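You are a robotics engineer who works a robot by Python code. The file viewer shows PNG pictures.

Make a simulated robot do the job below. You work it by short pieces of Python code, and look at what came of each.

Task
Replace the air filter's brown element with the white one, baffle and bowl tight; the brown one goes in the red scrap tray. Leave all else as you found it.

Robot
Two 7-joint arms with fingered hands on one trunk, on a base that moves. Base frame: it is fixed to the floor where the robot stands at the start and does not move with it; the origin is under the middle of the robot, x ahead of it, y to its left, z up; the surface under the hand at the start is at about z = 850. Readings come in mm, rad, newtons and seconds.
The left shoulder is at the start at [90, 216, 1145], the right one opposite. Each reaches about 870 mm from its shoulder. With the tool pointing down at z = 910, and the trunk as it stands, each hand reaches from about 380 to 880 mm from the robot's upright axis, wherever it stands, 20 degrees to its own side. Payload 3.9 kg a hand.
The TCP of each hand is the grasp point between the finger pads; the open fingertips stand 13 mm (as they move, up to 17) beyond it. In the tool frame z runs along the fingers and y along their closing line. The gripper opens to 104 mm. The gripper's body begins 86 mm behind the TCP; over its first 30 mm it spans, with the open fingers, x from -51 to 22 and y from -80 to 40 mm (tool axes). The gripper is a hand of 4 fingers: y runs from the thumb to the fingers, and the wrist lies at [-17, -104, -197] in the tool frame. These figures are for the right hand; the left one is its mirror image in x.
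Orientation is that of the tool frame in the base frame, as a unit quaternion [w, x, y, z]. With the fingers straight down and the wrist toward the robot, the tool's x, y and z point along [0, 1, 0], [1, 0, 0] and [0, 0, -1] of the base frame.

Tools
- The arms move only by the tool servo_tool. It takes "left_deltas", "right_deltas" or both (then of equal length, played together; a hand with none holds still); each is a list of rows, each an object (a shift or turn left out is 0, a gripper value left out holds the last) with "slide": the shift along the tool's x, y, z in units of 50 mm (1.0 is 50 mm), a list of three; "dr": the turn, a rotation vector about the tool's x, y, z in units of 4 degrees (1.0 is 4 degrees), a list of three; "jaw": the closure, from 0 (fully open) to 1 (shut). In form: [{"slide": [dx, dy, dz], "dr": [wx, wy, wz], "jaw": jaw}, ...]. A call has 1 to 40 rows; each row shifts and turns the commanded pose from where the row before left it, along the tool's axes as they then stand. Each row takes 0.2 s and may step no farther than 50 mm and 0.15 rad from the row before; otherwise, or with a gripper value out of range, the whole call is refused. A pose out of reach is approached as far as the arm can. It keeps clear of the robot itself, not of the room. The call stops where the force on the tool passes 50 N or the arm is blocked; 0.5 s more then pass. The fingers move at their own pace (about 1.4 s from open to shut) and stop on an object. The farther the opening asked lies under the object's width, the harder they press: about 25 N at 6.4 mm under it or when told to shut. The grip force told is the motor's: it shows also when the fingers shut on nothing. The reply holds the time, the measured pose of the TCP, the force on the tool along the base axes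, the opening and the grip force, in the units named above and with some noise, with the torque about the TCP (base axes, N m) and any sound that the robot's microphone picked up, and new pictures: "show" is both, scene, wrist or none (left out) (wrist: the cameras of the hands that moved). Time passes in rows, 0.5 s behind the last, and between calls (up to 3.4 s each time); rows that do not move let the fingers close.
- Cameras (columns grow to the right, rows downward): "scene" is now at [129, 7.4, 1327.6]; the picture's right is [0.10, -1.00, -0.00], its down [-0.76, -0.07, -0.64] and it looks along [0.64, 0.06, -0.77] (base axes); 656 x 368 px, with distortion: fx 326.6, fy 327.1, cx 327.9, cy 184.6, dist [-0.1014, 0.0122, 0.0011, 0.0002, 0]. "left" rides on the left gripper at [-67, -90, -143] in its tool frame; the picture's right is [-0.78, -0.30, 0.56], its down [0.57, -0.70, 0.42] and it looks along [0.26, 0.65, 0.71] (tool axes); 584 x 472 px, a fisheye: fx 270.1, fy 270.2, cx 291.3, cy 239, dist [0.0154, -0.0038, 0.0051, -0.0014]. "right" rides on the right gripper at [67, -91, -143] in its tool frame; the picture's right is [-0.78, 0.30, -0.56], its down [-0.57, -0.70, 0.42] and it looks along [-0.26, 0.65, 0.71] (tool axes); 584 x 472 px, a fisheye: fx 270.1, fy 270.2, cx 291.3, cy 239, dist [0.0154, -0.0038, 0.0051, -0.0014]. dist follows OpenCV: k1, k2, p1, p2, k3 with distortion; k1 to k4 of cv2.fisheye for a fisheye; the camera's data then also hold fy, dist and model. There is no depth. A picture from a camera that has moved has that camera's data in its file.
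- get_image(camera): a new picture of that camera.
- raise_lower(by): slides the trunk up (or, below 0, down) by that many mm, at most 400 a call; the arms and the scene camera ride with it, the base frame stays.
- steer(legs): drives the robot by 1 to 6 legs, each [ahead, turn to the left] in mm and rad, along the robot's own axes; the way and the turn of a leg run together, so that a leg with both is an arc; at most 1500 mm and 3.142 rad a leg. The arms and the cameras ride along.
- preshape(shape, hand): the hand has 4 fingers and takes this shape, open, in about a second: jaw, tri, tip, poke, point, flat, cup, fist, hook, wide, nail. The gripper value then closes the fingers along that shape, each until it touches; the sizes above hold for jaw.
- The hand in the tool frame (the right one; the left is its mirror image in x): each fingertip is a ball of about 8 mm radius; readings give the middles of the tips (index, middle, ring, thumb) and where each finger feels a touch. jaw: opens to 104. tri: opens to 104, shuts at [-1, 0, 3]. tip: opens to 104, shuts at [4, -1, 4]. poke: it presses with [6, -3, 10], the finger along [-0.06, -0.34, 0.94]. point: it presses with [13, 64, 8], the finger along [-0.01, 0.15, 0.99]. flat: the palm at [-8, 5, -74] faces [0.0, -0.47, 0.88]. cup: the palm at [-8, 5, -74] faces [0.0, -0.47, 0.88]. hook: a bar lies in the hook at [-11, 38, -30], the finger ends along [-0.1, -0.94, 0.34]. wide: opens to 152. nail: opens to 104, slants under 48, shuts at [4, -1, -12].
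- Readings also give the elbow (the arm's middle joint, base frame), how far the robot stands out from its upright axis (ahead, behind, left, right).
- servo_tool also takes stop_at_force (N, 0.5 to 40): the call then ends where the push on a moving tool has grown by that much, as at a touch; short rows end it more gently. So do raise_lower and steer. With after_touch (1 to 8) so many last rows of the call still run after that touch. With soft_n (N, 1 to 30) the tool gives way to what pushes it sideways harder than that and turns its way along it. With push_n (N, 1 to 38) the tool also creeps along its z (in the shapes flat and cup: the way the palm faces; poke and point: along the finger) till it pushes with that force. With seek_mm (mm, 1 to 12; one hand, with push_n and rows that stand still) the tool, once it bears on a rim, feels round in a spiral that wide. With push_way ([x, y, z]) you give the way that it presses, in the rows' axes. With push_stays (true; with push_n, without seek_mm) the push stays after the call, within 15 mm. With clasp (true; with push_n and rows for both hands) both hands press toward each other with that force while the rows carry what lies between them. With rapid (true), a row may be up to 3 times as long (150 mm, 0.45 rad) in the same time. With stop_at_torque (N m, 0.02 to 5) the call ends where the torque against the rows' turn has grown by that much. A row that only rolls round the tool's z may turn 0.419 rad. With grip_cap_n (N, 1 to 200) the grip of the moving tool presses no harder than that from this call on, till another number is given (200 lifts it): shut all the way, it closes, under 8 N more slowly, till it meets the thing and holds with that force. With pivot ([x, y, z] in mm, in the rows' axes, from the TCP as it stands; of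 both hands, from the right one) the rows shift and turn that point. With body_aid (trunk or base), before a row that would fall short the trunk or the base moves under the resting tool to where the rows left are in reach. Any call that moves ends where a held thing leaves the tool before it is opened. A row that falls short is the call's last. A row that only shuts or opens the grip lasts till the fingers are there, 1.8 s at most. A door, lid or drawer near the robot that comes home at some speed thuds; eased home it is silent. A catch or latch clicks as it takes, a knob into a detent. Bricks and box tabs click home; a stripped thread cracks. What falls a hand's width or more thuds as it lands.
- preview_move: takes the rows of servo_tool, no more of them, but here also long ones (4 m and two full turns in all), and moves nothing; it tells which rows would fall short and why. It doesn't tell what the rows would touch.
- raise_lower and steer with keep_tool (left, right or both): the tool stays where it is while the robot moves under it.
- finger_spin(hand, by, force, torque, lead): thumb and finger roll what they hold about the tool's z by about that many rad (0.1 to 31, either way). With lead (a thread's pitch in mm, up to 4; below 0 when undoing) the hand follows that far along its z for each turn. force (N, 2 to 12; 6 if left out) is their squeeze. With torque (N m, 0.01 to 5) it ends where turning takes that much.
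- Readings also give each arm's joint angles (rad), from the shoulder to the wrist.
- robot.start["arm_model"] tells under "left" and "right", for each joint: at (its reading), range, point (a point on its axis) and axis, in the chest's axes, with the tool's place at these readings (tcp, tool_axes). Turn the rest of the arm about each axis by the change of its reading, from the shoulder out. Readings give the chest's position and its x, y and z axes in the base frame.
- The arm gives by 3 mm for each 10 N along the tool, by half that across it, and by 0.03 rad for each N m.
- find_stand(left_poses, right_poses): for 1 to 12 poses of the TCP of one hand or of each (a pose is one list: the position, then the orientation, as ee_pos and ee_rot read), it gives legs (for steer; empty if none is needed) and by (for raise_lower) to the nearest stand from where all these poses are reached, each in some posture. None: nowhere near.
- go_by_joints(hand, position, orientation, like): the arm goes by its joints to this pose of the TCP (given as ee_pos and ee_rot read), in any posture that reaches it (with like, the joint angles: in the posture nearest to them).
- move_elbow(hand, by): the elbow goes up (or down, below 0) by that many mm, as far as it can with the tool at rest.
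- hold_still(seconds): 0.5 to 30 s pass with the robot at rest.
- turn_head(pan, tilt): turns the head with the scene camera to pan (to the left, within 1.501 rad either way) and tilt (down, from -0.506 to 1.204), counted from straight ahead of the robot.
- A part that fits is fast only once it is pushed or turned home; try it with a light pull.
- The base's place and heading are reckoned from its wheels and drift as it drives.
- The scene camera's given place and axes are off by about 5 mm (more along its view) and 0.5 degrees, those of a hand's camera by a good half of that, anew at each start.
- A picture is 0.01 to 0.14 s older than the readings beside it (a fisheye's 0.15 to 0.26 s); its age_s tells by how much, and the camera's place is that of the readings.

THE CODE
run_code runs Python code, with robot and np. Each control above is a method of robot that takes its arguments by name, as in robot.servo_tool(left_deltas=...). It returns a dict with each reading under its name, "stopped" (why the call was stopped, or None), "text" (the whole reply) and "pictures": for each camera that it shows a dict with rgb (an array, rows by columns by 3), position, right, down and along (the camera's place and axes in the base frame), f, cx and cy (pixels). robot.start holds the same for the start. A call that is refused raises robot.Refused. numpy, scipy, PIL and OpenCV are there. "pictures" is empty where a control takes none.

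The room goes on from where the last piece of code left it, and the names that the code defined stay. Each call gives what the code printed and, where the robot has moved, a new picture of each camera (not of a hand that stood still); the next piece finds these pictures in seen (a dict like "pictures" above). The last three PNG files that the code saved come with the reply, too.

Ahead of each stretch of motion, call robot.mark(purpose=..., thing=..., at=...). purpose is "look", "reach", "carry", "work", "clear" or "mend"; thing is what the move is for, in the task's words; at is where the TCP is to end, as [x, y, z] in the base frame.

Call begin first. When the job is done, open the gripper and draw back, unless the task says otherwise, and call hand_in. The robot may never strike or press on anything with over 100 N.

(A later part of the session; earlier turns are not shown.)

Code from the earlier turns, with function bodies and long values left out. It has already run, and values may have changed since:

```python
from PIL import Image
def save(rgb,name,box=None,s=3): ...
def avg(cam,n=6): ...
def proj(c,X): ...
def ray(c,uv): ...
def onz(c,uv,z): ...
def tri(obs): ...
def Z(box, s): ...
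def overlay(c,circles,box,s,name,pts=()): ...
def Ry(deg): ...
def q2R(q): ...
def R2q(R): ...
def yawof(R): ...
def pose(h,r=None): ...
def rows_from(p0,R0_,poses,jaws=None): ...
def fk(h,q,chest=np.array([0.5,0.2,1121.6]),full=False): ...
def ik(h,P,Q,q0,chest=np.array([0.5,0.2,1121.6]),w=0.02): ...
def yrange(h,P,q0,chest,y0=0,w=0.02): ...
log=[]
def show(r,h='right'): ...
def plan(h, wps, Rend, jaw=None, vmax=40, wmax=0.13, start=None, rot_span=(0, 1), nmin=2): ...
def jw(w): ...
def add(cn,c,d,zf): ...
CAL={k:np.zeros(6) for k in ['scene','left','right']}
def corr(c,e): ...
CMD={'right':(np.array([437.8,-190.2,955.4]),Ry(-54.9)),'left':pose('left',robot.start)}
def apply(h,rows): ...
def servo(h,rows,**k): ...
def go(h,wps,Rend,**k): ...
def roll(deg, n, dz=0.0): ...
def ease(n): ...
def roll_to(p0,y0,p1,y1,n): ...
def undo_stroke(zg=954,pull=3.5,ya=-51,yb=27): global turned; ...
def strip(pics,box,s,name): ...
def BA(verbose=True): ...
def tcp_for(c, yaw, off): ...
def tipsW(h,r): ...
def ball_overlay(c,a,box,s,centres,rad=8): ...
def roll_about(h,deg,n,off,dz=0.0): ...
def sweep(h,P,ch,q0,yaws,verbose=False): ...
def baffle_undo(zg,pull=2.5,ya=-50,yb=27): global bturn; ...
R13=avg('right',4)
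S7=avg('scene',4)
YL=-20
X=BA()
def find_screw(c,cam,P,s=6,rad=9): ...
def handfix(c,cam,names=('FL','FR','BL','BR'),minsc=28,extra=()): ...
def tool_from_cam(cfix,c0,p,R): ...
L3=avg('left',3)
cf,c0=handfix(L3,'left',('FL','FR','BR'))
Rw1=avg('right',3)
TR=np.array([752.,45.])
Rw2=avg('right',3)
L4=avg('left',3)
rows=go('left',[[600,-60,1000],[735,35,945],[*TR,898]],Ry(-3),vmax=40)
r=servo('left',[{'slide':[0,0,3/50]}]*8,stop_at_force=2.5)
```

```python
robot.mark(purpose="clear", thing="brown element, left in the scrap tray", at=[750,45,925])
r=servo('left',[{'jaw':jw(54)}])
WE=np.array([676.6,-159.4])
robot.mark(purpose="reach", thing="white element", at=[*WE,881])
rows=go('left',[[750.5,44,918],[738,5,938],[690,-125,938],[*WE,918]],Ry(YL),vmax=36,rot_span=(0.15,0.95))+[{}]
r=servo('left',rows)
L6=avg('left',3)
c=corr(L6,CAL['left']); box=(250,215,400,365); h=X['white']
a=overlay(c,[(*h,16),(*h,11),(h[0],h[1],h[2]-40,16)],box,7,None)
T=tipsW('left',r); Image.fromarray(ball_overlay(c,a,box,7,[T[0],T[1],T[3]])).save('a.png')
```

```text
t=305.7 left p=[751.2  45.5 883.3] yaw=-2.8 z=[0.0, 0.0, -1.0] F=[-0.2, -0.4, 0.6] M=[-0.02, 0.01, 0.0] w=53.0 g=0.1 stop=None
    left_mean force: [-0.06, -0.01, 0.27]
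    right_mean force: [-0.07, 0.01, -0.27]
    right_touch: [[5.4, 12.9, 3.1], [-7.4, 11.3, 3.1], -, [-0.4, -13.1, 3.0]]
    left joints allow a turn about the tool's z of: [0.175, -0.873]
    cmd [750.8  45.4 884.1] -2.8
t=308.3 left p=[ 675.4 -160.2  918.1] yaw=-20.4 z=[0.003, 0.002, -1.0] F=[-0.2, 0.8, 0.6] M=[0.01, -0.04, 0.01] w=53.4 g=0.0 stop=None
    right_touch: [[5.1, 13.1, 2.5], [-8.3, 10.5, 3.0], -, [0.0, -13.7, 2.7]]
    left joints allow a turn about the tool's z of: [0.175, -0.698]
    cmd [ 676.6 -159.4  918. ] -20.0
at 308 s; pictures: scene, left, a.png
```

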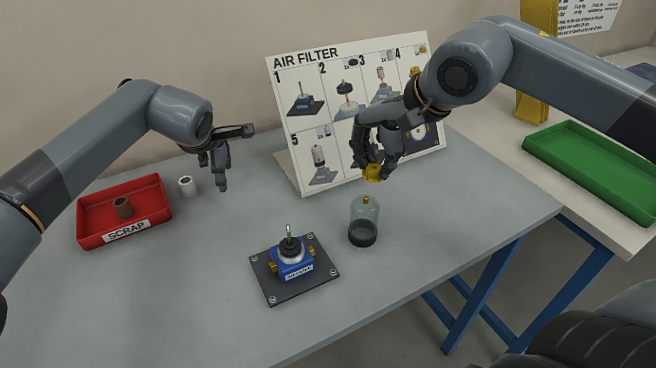

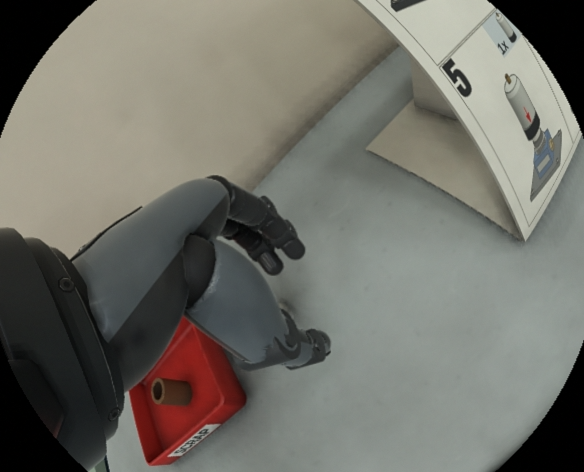

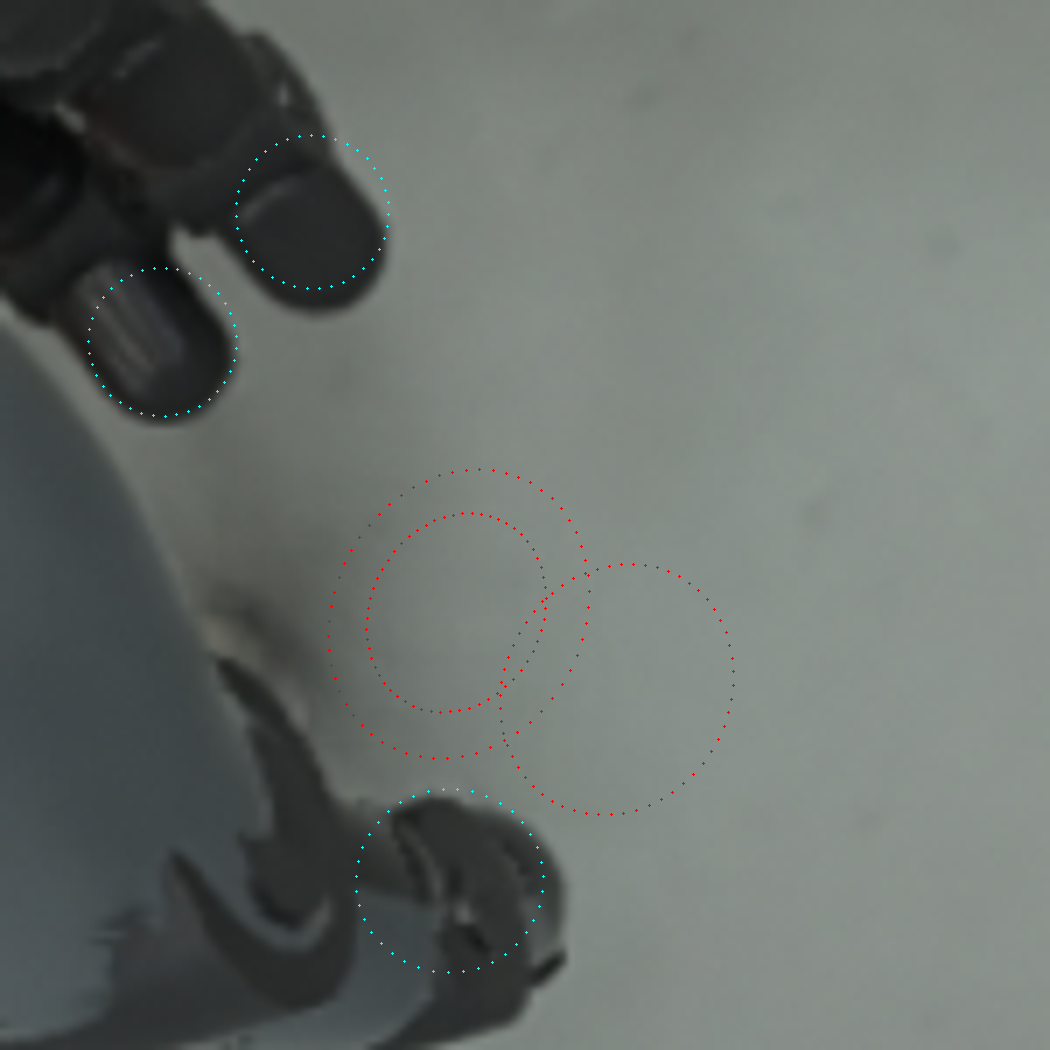

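```python
S8=avg('scene',4); Rw3=avg('right',4)
save(S8['rgb'],'a.png',(130,110,270,230),8)
save(Rw3['rgb'],'b.png',(110,20,260,160),7)
S9=avg('scene',2)
print(np.abs(S9['rgb'][165:210,165:240].astype(float)-S8['rgb'][165:210,165:240]).max())
print(log[-1]['text'])
```

```text
3.0
time: 308.3
left_ee_pos: [675.4, -160.2, 918.1]
left_ee_rot: [0.0, 0.821, 0.571, 0.002]
left_wrist_force: [-0.2, 0.8, 0.6]
left_moment: [0.01, -0.04, 0.01]
left_gripper_width: 53.4
left_grasp_force: 0.0
left_shape: tri
left_fingertips: [[-11.1, 35.5, 3.6], [11.0, 33.9, 4.6], [30.5, -6.6, -54.0], [0.4, -35.9, 2.3]]
left_joint angles: [1.527, 0.204, -1.145, 0.771, -2.049, 1.047, -2.571]
left_elbow: [375.9, 165.0, 1124.5]
right_ee_pos: [424.4, -346.5, 1018.8]
right_ee_rot: [0.001, 0.673, 0.739, -0.003]
right_wrist_force: [0.2, -0.6, -0.1]
right_moment: [0.02, -0.03, 0.0]
right_gripper_width: 20.7
right_grasp_force: 10.8
right_shape: tri
right_fingertips: [[8.0, 17.6, 3.6], [-11.1, 16.1, 3.8], [-29.8, -5.0, -64.3], [0.5, -19.6, 2.7]]
right_touch: [[5.1, 13.1, 2.5], [-8.3, 10.5, 3.0], -, [0.0, -13.7, 2.7]]
right_joint angles: [-0.834, 1.534, 1.049, 2.11, -1.531, 1.129, -2.899]
right_elbow: [9.9, -505.2, 1155.4]
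left joints allow a turn about the tool's z of: [0.175, -0.698]
trunk travel left (down, up): [-575.0, 365.0]
robot x, y, heading: [0.2, 0.2, 0.003]
stands out: [747.0, 235.0, 290.0, 573.0]
chest position: [-0.7, 0.8, 1122.2]
chest axes: [[1.0, 0.0, -0.0001], [0.0, 1.0, 0.0], [0.0001, 0.0, 1.0]]
head pan, tilt: [-0.599, 0.719]
at 308 s; pictures: a.png, b.png
```

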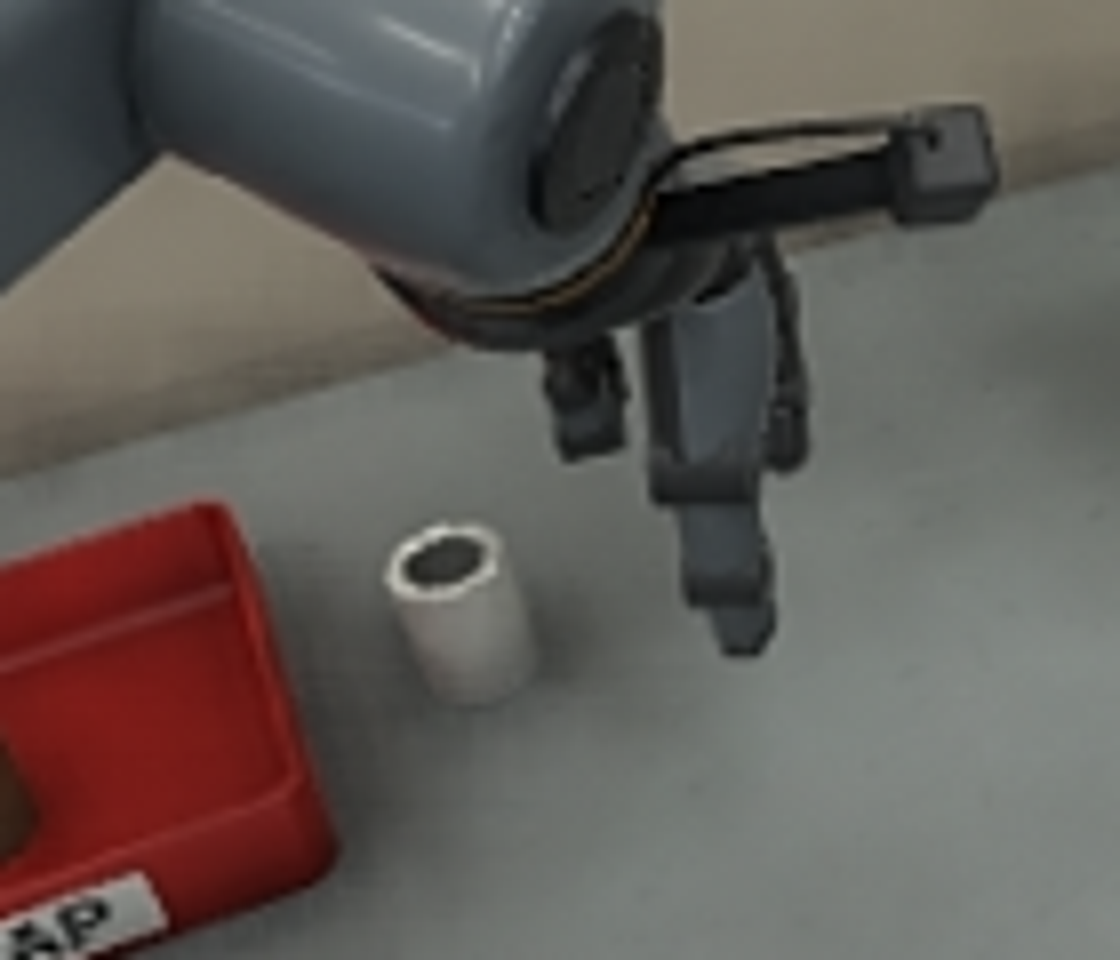

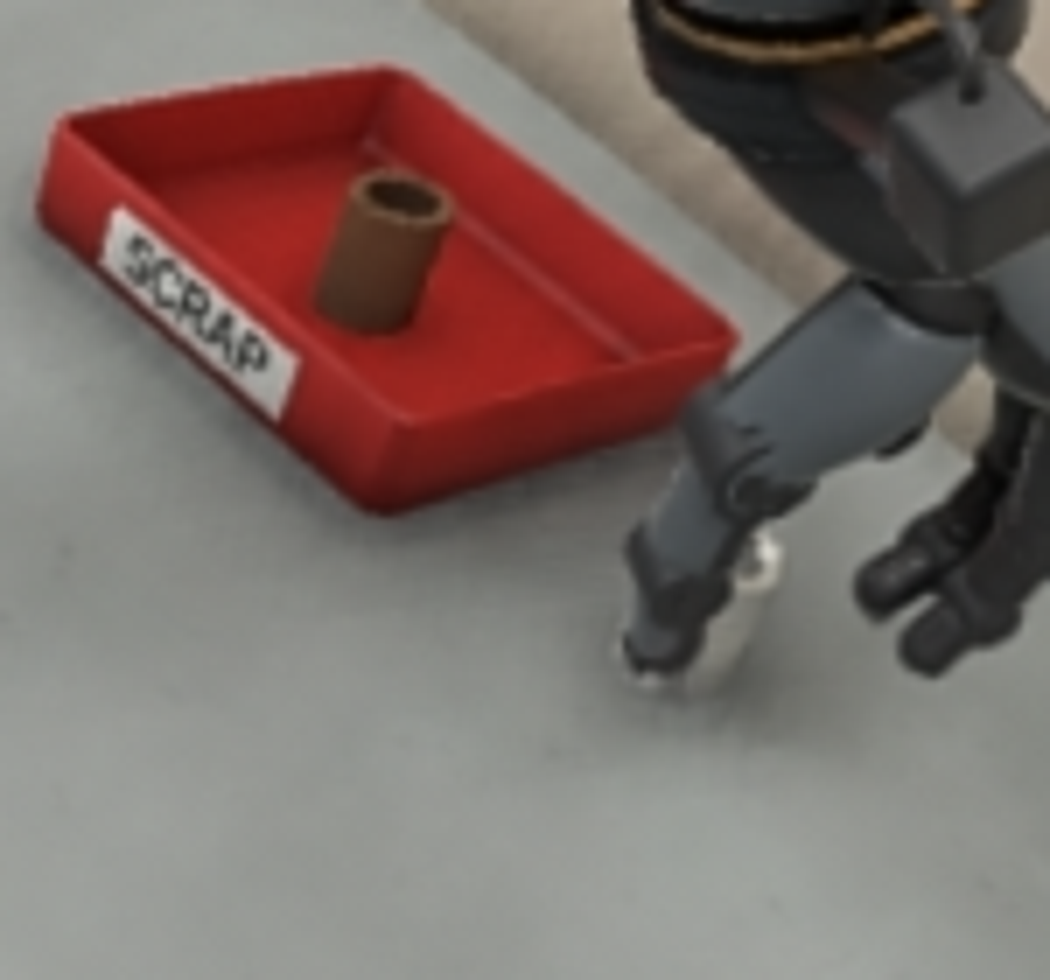

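```python
c=corr(S8,CAL['scene']); wn=onz(c,Z((130,110),8)(444,562),889); print(wn)
overlay(corr(Rw3,CAL['right']),[(*wn,16),(wn[0],wn[1],849,16)],(170,70,260,140),8,'b.png')
WE=wn[:2]-[0.2,0.5]; YW=-12
robot.mark(purpose="reach", thing="white element, at its new place", at=[*WE,881])
rows=go('left',[[*WE,918]],Ry(YW),vmax=30)+[{}]
print(robot.preview_move(left_deltas=rows+[{'slide':[0,0,38/50]}])['text'])
r=servo('left',rows)
L6=avg('left',3)
c=corr(L6,CAL['left']); box=(250,215,400,365); h=wn
a=overlay(c,[(*h,16),(*h,11),(h[0],h[1],h[2]-40,16)],box,7,None)
T=tipsW('left',r); Image.fromarray(ball_overlay(c,a,box,7,[T[0],T[1],T[3]])).save('a.png')
```

```text
[741.34 -91.05 889.  ]
every row is in reach
left fingertips at the last pose, as now bent (base frame): [[773.0, -109.0, 876.0], [776.0, -88.0, 876.0], [740.0, -61.0, 934.0], [706.0, -84.0, 877.0]]
t=309.9 left p=[740.  -92.2 918. ] yaw=-12.3 z=[-0.006, 0.001, -1.0] F=[-0.5, -0.2, -0.3] M=[-0.01, 0.01, 0.03] w=53.4 g=0.1 stop=None
    right_touch: [[6.1, 13.9, 3.6], [-7.8, 10.8, 2.5], -, [0.3, -12.6, 3.5]]
    left joints allow a turn about the tool's z of: [0.175, -0.524]
    cmd [741.14 -91.55 918.  ] -12.0
at 310 s; pictures: scene, left, b.png, a.png
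```

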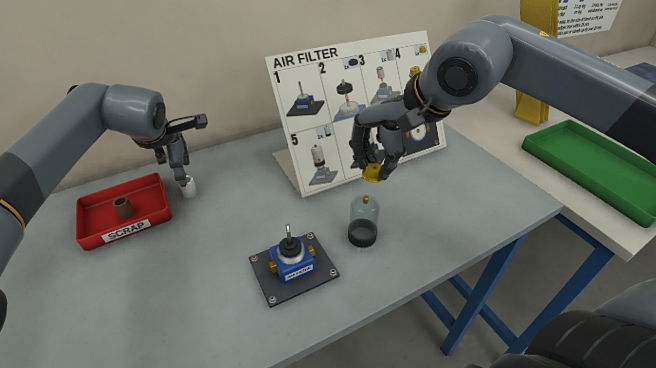

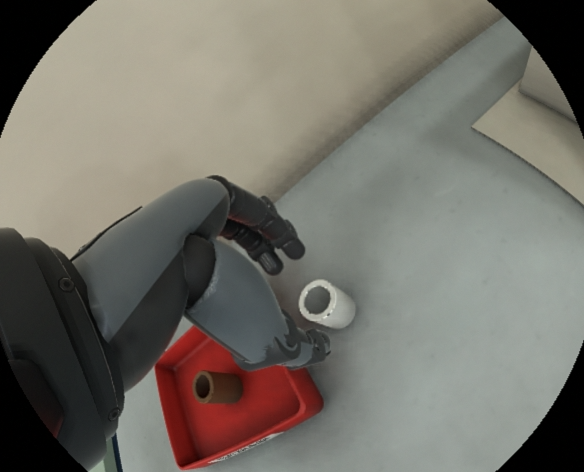

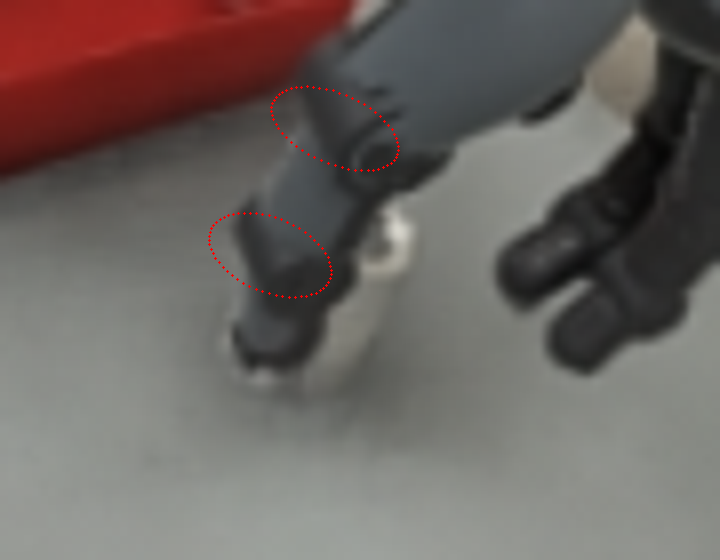

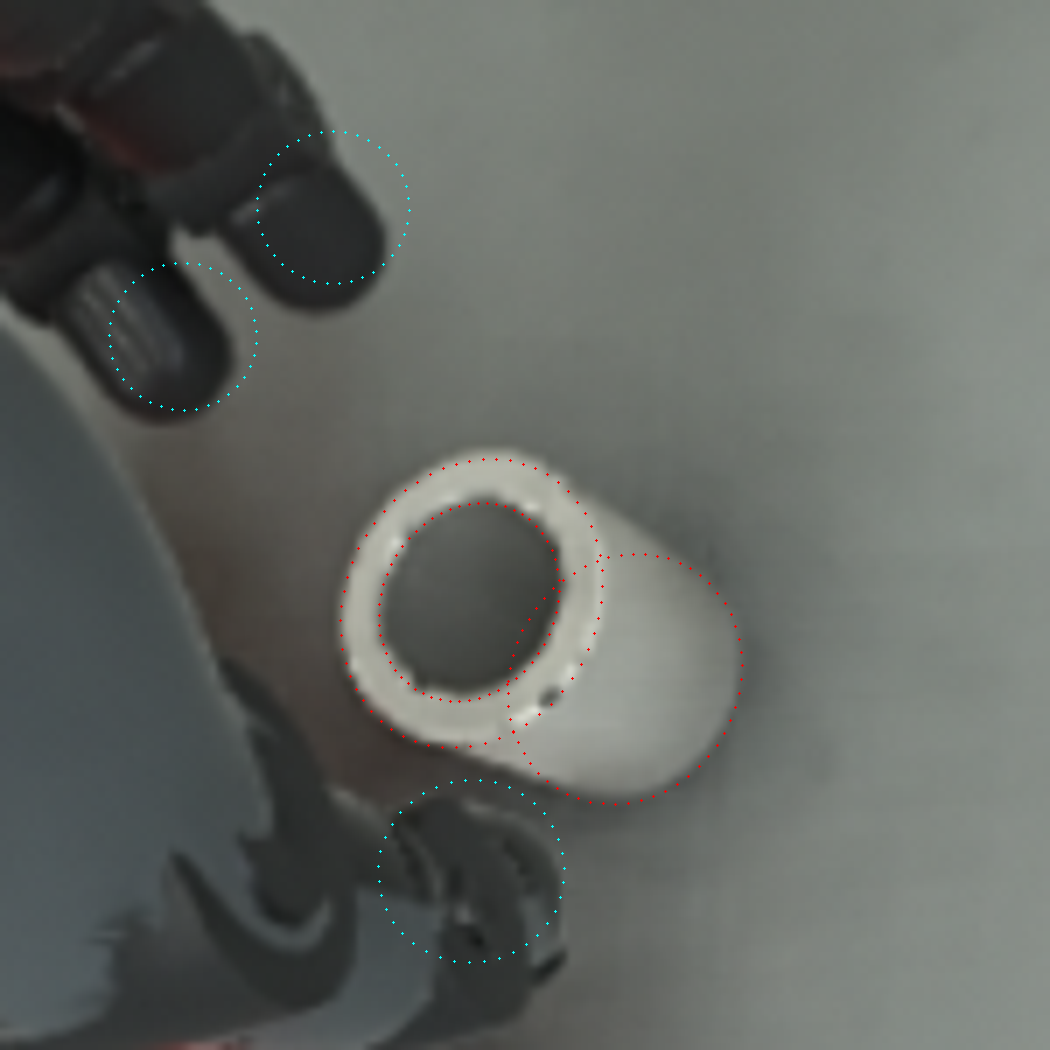

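```python
MOUNT={}
for h in ['left','right']:
    c=robot.start['pictures'][h]; p,R=pose(h,robot.start); B=np.stack([c['right'],c['down'],c['along']],1)
    MOUNT[h]=(R.T@(c['position']-p),R.T@B)
def pose_pic(h,c):
    B=np.stack([c['right'],c['down'],c['along']],1); R=B@MOUNT[h][1].T
    return c['position']-R@MOUNT[h][0],R
print(pose_pic('left',L6)[0], onz(corr(L6,CAL['left']),Z((250,215),7)(471,598),889.3))
WE=np.array([741.5,-91.6])
r=servo('left',go('left',[[*WE,880.5]],Ry(YW),vmax=12)+[{'jaw':1.0},{},{},{}])
print(r['left_fingertips'])
L7=avg('left',3); print(pose_pic('left',L7)[0])
strip([L4,L7],(255,245,355,345),6,'a.png')
```

```text
[739.23 -93.29 919.08] [741.04 -91.67 889.3 ]
t=313.2 left p=[742.1 -91.1 880.5] yaw=-12.3 z=[-0.006, 0.001, -1.0] F=[0.0, 0.2, -0.1] M=[0.0, -0.03, -0.02] w=24.3 g=10.0 stop=None
    left_mean force: [0.16, -0.2, 0.31]
    left_touch: [[-5.6, 14.4, 4.4], [7.6, 14.4, 2.6], -, [1.4, -15.0, 3.6]]
    right_mean force: [0.04, 0.04, -0.19]
    right_touch: [[6.3, 13.3, 4.2], [-8.7, 10.9, 3.0], -, [0.3, -13.2, 2.4]]
    left joints allow a turn about the tool's z of: [0.175, -0.349]
    cmd [741.5 -91.6 880.5] -12.0
[[-7.7, 19.0, 4.7], [11.6, 17.2, 2.3], [30.4, -6.8, -61.1], [0.2, -22.1, 2.9]]
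[742.35 -93.39 879.37]
at 313 s; pictures: scene, left, a.png
```

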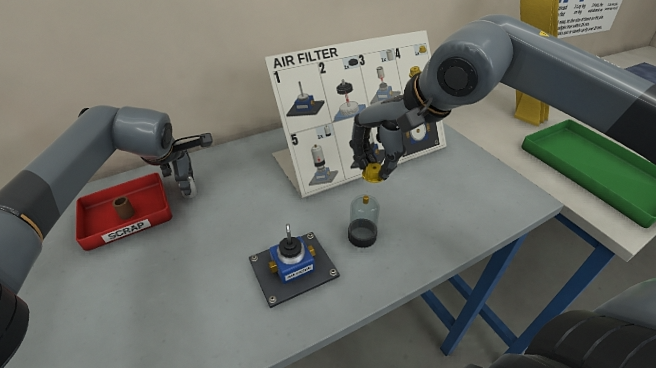

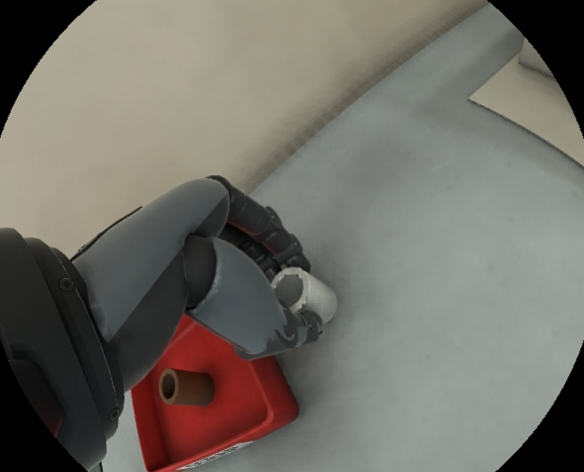

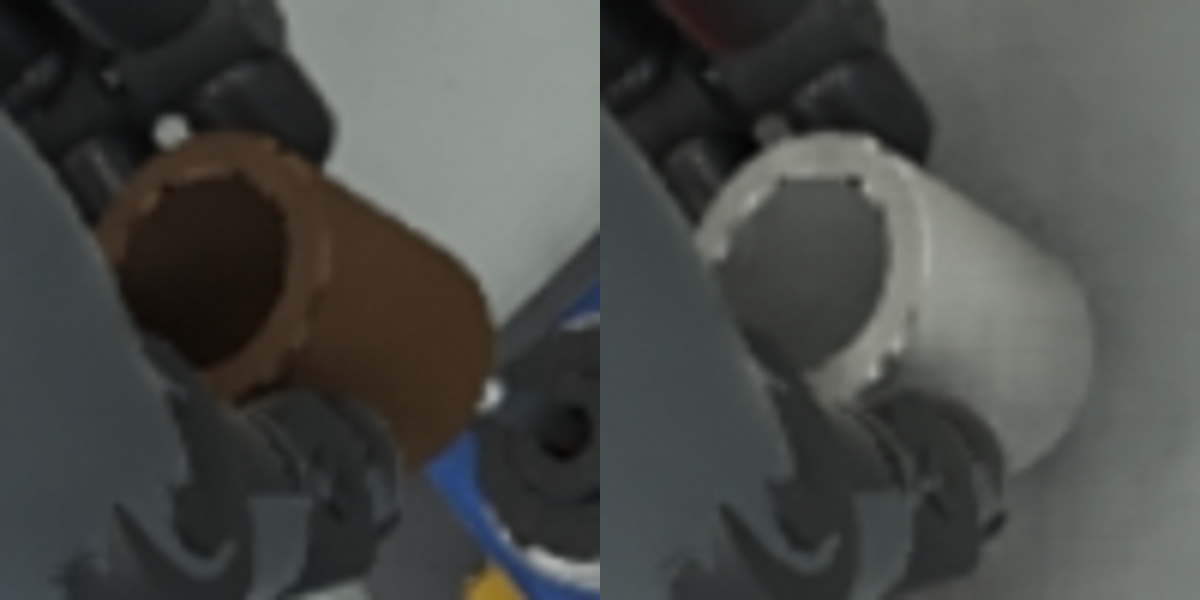

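```python
robot.mark(purpose="carry", thing="white element: on to the filter's stem", at=[437.8,-188.8,946])
rows=go('left',[[738,-93,915],[640,-125,995],[480,-178,1018],[438.3,-188.6,1008]],Ry(YL),vmax=40)+[{}]
r=servo('left',rows)
L8=avg('left',3); Rw4=avg('right',3)
cf,c0=handfix(L8,'left',('FL','FR','BR')); print(pose_pic('left',cf)[0]-pose_pic('left',c0)[0]+pose_pic('left',L8)[0])
for L in (L3,L4):
    cf_,c0_=handfix(L,'left',('FL','FR','BR')); print(pose_pic('left',cf_)[0]-pose_pic('left',c0_)[0]+pose_pic('left',L)[0])
strip([Rw2,Rw4],(85,100,175,250),6,'a.png'); strip([L4,L8],(255,245,455,415),4,'b.png')
```

```text
t=316.4 left p=[ 438.1 -186.9 1007.1] yaw=-20.0 z=[0.003, 0.002, -1.0] F=[-0.5, 0.4, -0.5] M=[0.02, -0.02, -0.01] w=23.7 g=11.7 stop=None
    left_touch: [[-6.2, 14.7, 4.7], [8.9, 14.0, 2.6], -, [1.7, -14.6, 3.3]]
    right_touch: [[6.3, 12.9, 4.0], [-8.0, 11.3, 3.2], -, [-0.1, -13.1, 3.1]]
    left joints allow a turn about the tool's z of: [0.873, -1.396]
    cmd [ 438.3 -188.6 1008. ] -20.0
   FL (70, array([361.5 , 392.59]))
   FR (70, array([439.55, 321.02]))
   BR (50, array([384.03, 267.86]))
   cam shift [4.09 0.01 0.24] rot [-0.19 -2.34  0.05] mrad; res [ 0.08 -0.15 -0.07  0.08 -0.15 -0.05]
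[ 442.18 -188.44 1010.1 ]
   FL (70, array([331.21, 393.43]))
   FR (70, array([426.87, 306.6 ]))
   BR (46, array([360.24, 244.36]))
   cam shift [-1.32 -1.29 -0.71] rot [-0.64  0.55 -0.2 ] mrad; res [ 0.05 -0.03  0.03  0.05 -0.01 -0.03]
[ 437.22 -190.18  945.41]
   FL (70, array([356.9 , 389.75]))
   FR (70, array([434.63, 318.38]))
   BR (43, array([379.21, 265.77]))
   cam shift [ 0.21 -0.69 -2.79] rot [-0.55  0.27 -1.3 ] mrad; res [ 0.14 -0.29 -0.22  0.33  0.17 -0.07]
[ 437.22 -189.78 1009.26]
at 316 s; pictures: scene, left, a.png, b.png
```

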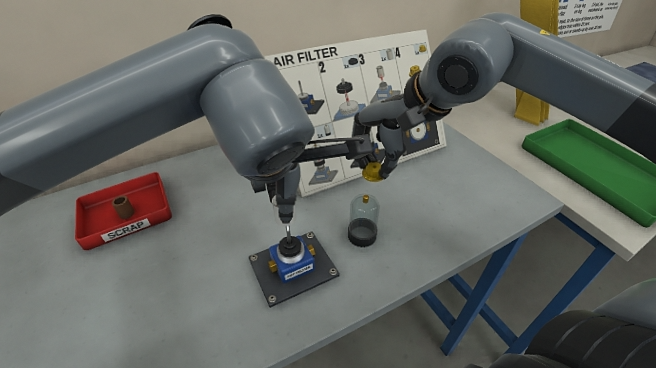

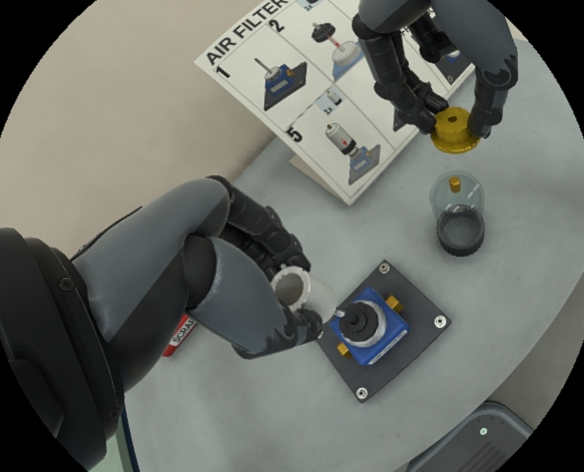

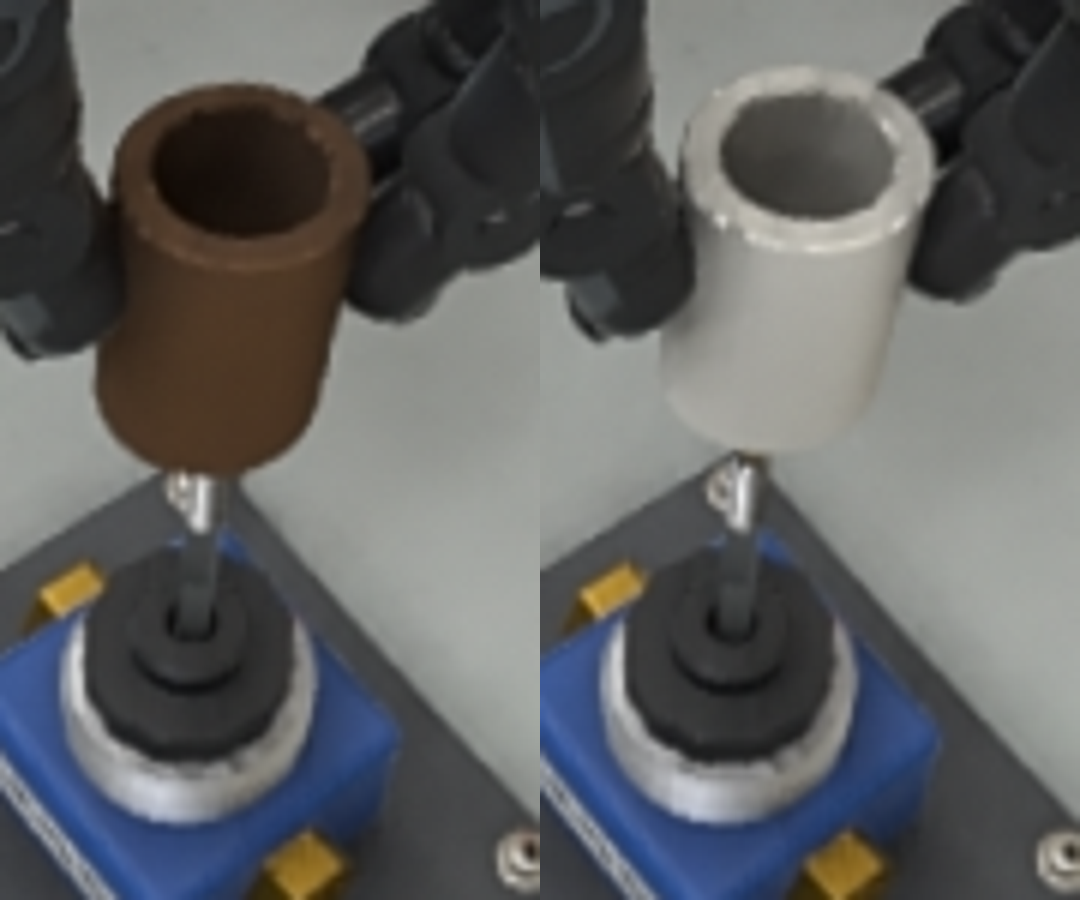

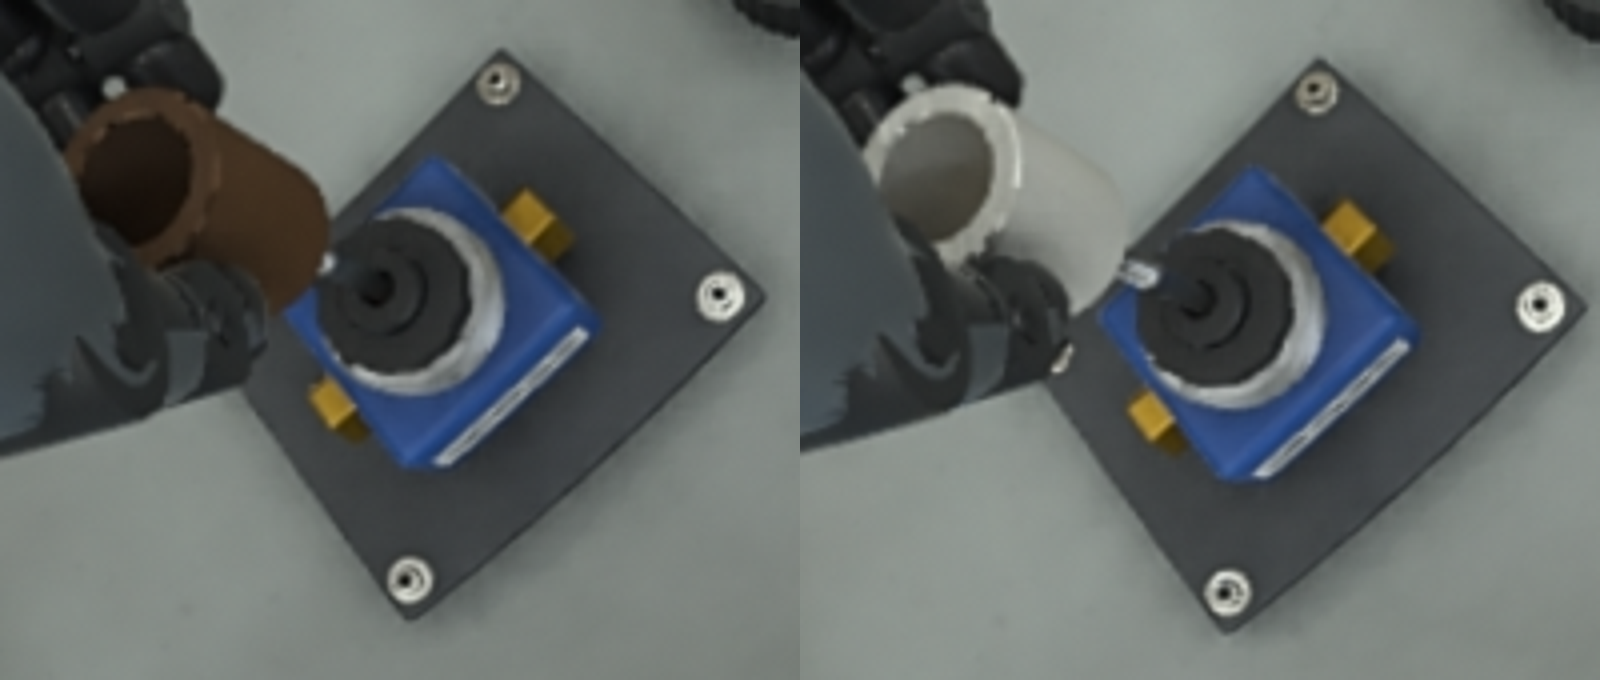

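```python
r=servo('left',go('left',[[437.3,-189.8,957]],Ry(YL),vmax=12)+[{},{}])
L9=avg('left',3); Rw5=avg('right',3)
def fixpose(h,L,names):
    cf_,c0_=handfix(L,h,names); return pose_pic(h,cf_)[0]-pose_pic(h,c0_)[0]+pose_pic(h,L)[0]
print(fixpose('left',L9,('FL','FR','BR')),pose_pic('left',L9)[0])
strip([Rw1,Rw5],(85,140,165,250),7,'a.png'); strip([L3,L9],(255,235,455,415),4,'b.png')
```

```text
t=318.1 left p=[ 437.3 -187.8  958. ] yaw=-20.0 z=[0.002, 0.001, -1.0] F=[-0.3, -0.2, -0.1] M=[-0.01, 0.01, 0.0] w=23.7 g=12.0 stop=None
    left_mean force: [0.05, -0.15, 0.05]
    left_touch: [[-5.5, 15.3, 4.1], [8.2, 14.0, 3.8], -, [1.1, -15.5, 3.0]]
    right_mean force: [0.09, 0.23, 0.3]
    right_touch: [[6.0, 12.7, 4.1], [-7.5, 11.6, 3.2], -, [-1.1, -12.7, 3.2]]
    left joints allow a turn about the tool's z of: [0.873, -1.047]
    cmd [ 437.3 -189.8  957. ] -20.0
   FL (70, array([336.32, 393.01]))
   FR (70, array([427.8 , 309.87]))
   BR (42, array([363.83, 249.86]))
   cam shift [-1.16 -1.04 -0.72] rot [-0.69  0.42 -0.25] mrad; res [ 0.11 -0.03 -0.03  0.12 -0.01 -0.11]
[ 436.74 -190.91  958.05] [ 437.95 -189.74  958.84]
at 318 s; pictures: scene, left, a.png, b.png
```

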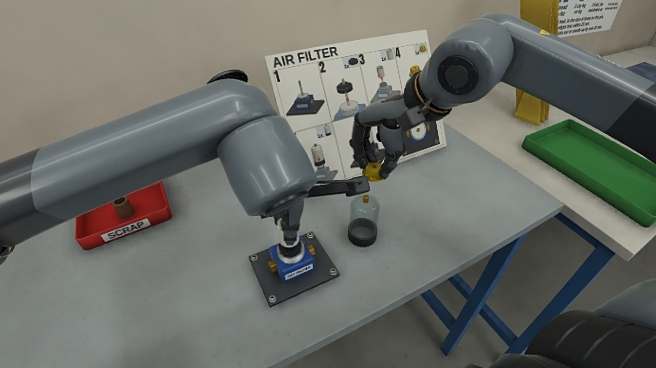

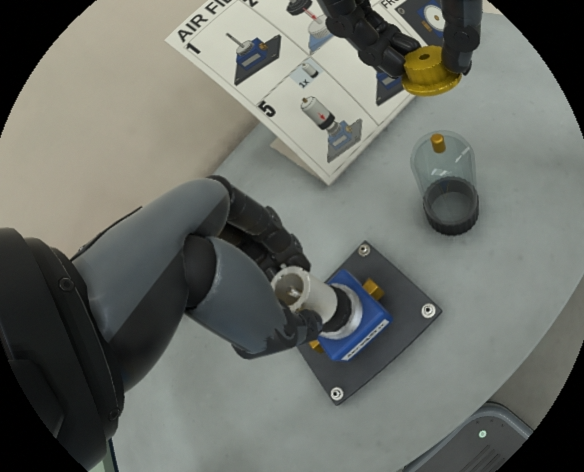

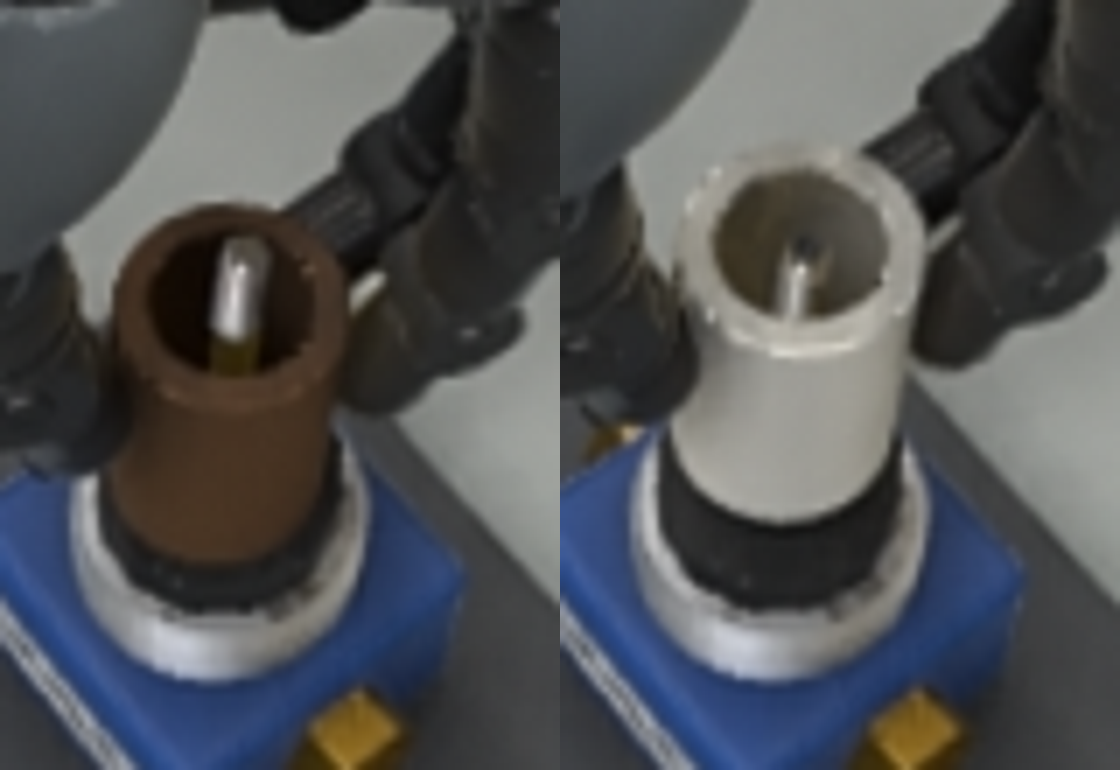

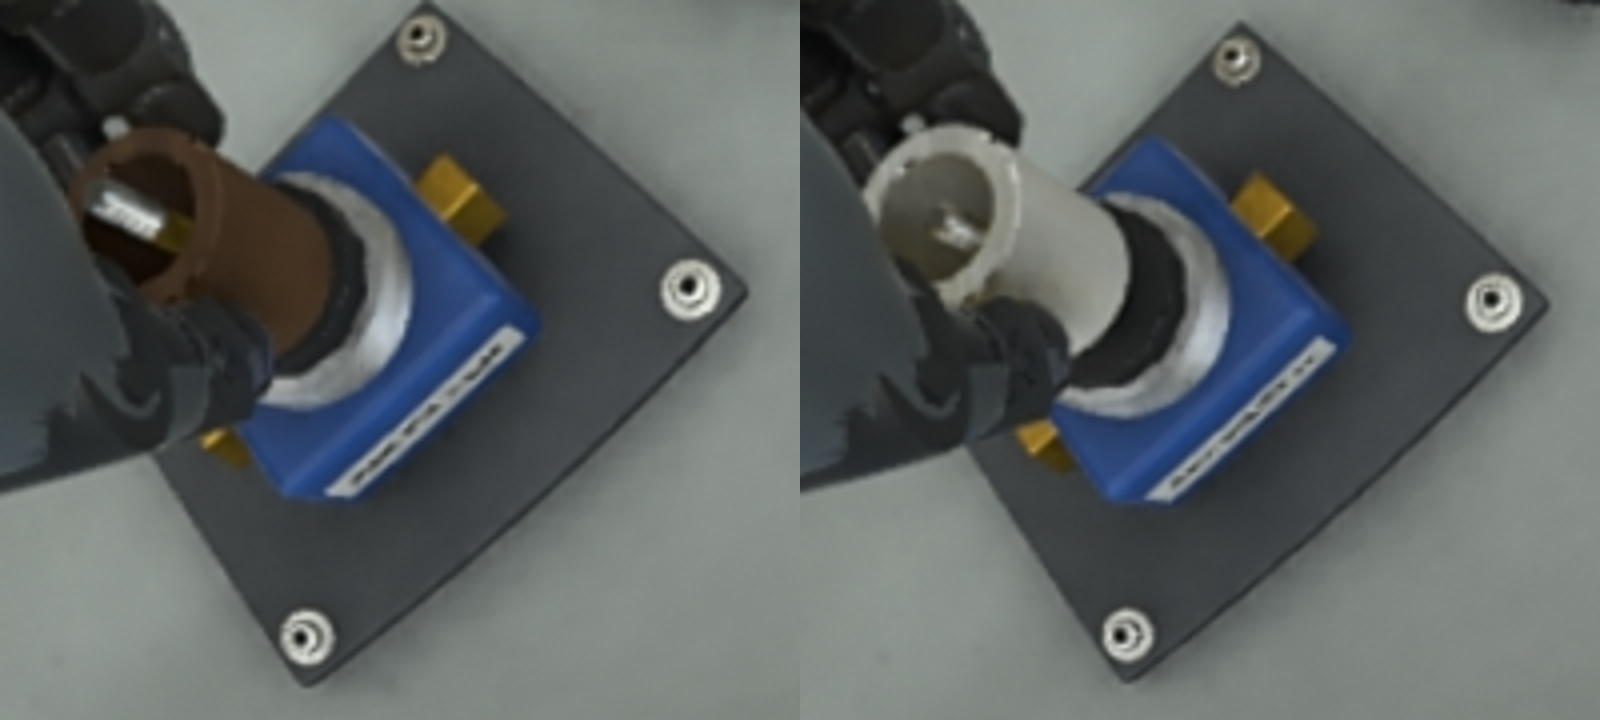

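```python
p,R=CMD['left']; q=p+[0.9,0.7,0]
rows=rows_from(p,R,[(q-[0,0,z],R) for z in [2,4,6,8,10,12,14,16,18]])
r=servo('left',rows,stop_at_force=3)
L10=avg('left',3); Rw6=avg('right',3)
print(fixpose('left',L10,('FL','FR','BR')),pose_pic('left',L10)[0])
strip([Rw1,Rw6],(85,140,165,250),7,'a.png'); strip([L3,L10],(255,235,455,415),4,'b.png')
```

```text
t=320.4 left p=[ 437.1 -188.   944.7] yaw=-20.0 z=[0.002, 0.001, -1.0] F=[0.8, -0.6, 1.2] M=[-0.01, -0.01, 0.03] w=23.8 g=12.3 stop=stopped in row 9 (left hand): the force on the tool changed by as much as was asked; the commanded pose now lies on the row's line, as far along as the tool got
    left_touch: [[-6.0, 14.3, 4.0], [8.0, 13.5, 2.9], -, [1.5, -15.3, 2.9]]
    right_touch: [[4.9, 12.0, 4.5], [-7.5, 11.2, 3.1], -, [-0.3, -12.8, 3.2]]
    left joints allow a turn about the tool's z of: [0.873, -1.222]
    stopped in row 9 (left hand): the force on the tool changed by as much as was asked; the commanded pose now lies on the row's line, as far along as the tool got
    cmd [ 437.1 -188.   944.7] -20.0
   FL (70, array([330.48, 393.7 ]))
   FR (70, array([426.48, 306.73]))
   BR (43, array([359.58, 244.54]))
   cam shift [ 0.19 -0.03 -0.43] rot [-0.15 -0.13 -0.52] mrad; res [ 0.06 -0.03 -0.11  0.13  0.07 -0.13]
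[ 437.13 -190.57  944.84] [ 436.9  -190.46  945.27]
at 320 s; pictures: scene, left, a.png, b.png
```

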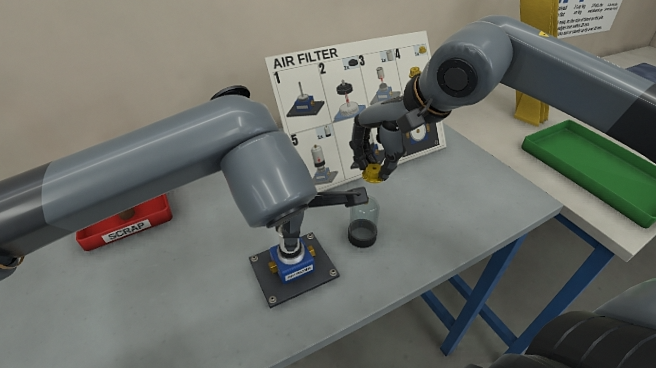

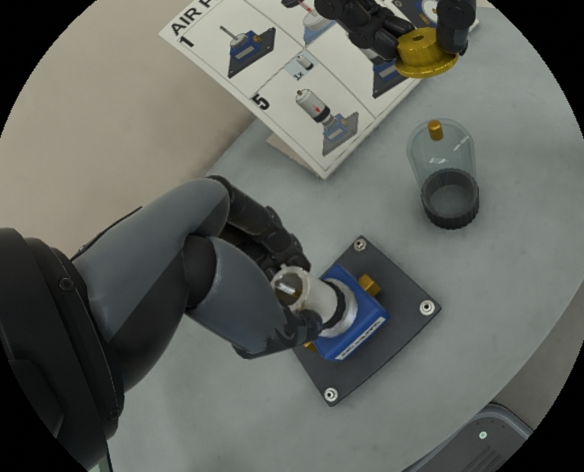

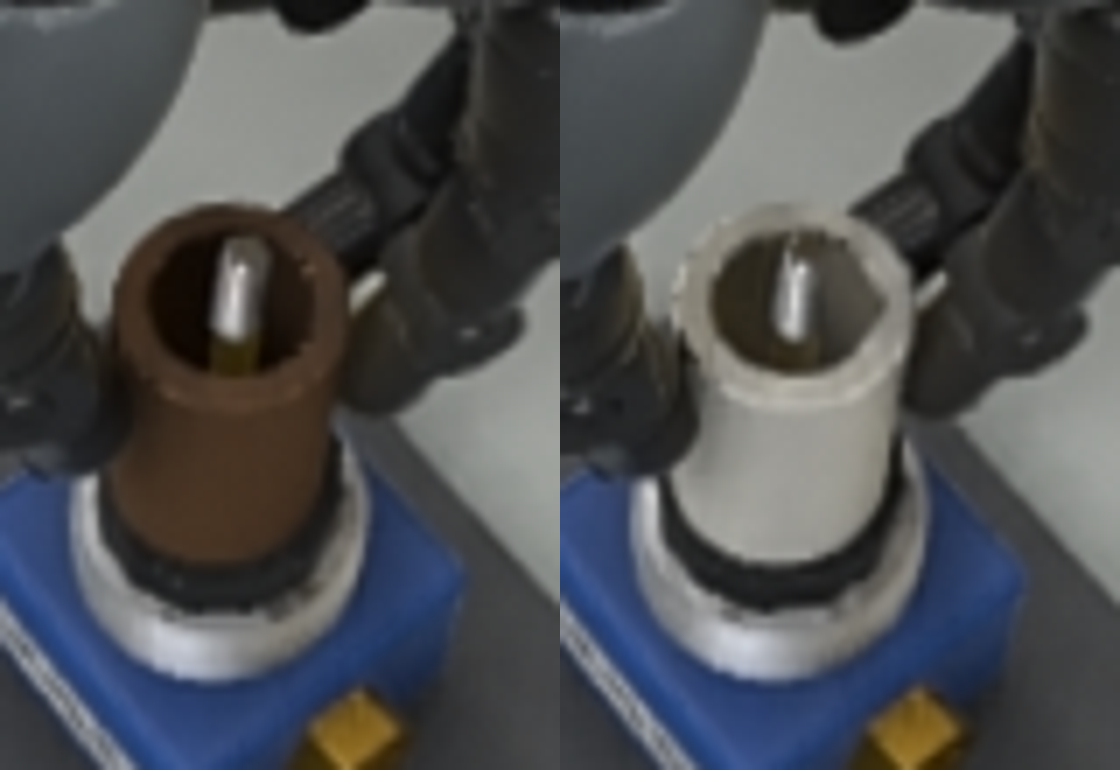

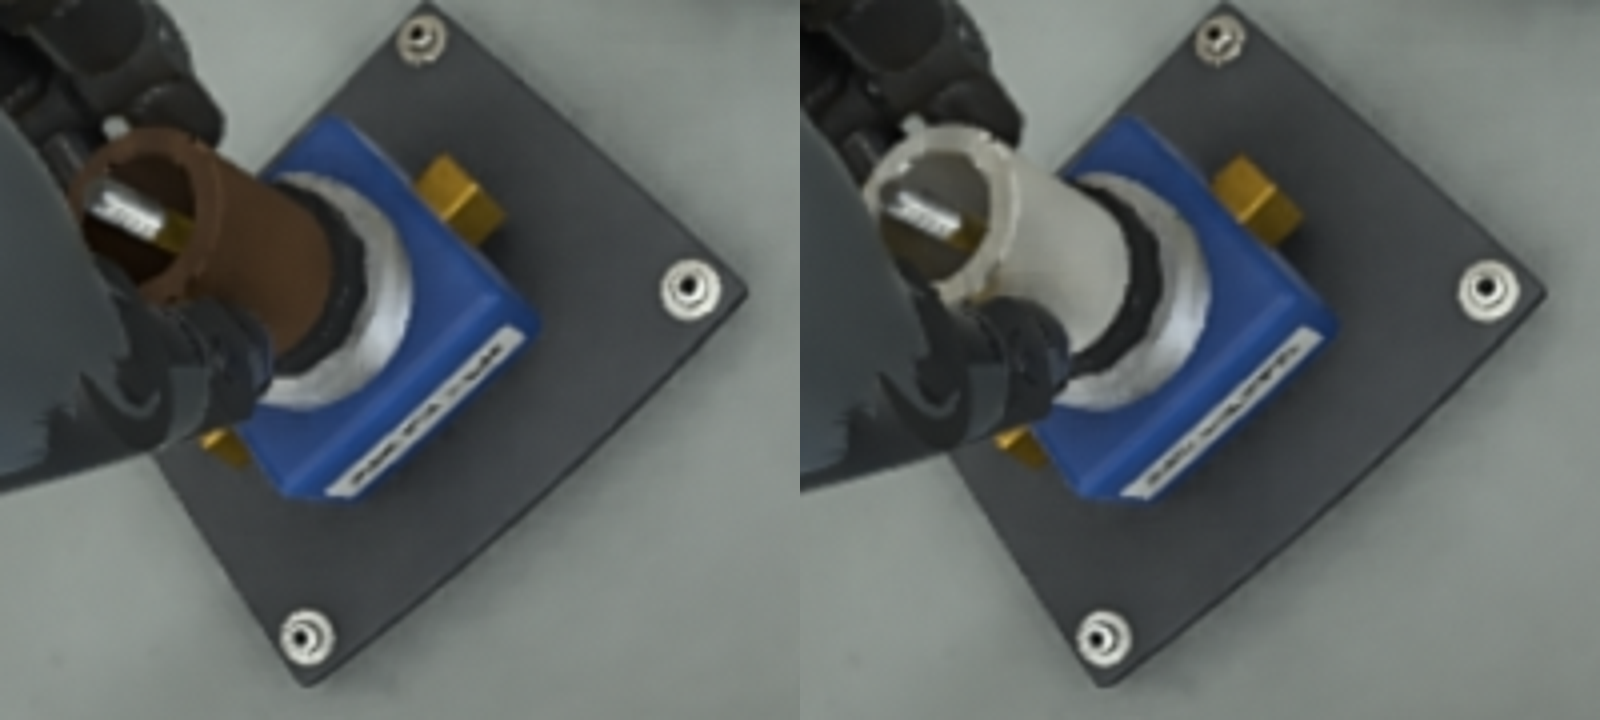

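```python
PK=[490,80,1060]
robot.mark(purpose="clear", thing="white element, seated on the filter", at=PK)
p,R=CMD['left']
rows=[{'jaw':jw(56)}]+go('left',[[p[0],p[1],990],[445,-150,1030],PK],Ry(-22),vmax=38)
print(robot.preview_move(left_deltas=rows)['text'])
r=servo('left',rows)
Rw7=avg('right',3); S10=avg('scene',4)
strip([R13,Rw7],(85,150,165,250),7,'a.png'); strip([S7,S10],(265,205,315,275),10,'b.png')
```

```text
every row is in reach
left fingertips at the last pose, as now bent (base frame): [[507.0, 64.0, 1056.0], [514.0, 83.0, 1057.0], [499.0, 110.0, 1124.0], [472.0, 88.0, 1057.0]]
t=324.7 left p=[ 491.7   80.1 1058.3] yaw=-22.2 z=[0.004, -0.002, -1.0] F=[-0.1, -0.1, -0.4] M=[0.04, -0.02, -0.01] w=55.6 g=0.0 stop=None
    right_touch: [[5.8, 13.5, 2.9], [-9.0, 11.1, 3.0], -, [-0.3, -13.2, 2.4]]
    left joints allow a turn about the tool's z of: [0.349, -5.934]
    cmd [ 490.   80. 1060.] -22.0
at 325 s; pictures: scene, left, a.png, b.png
```

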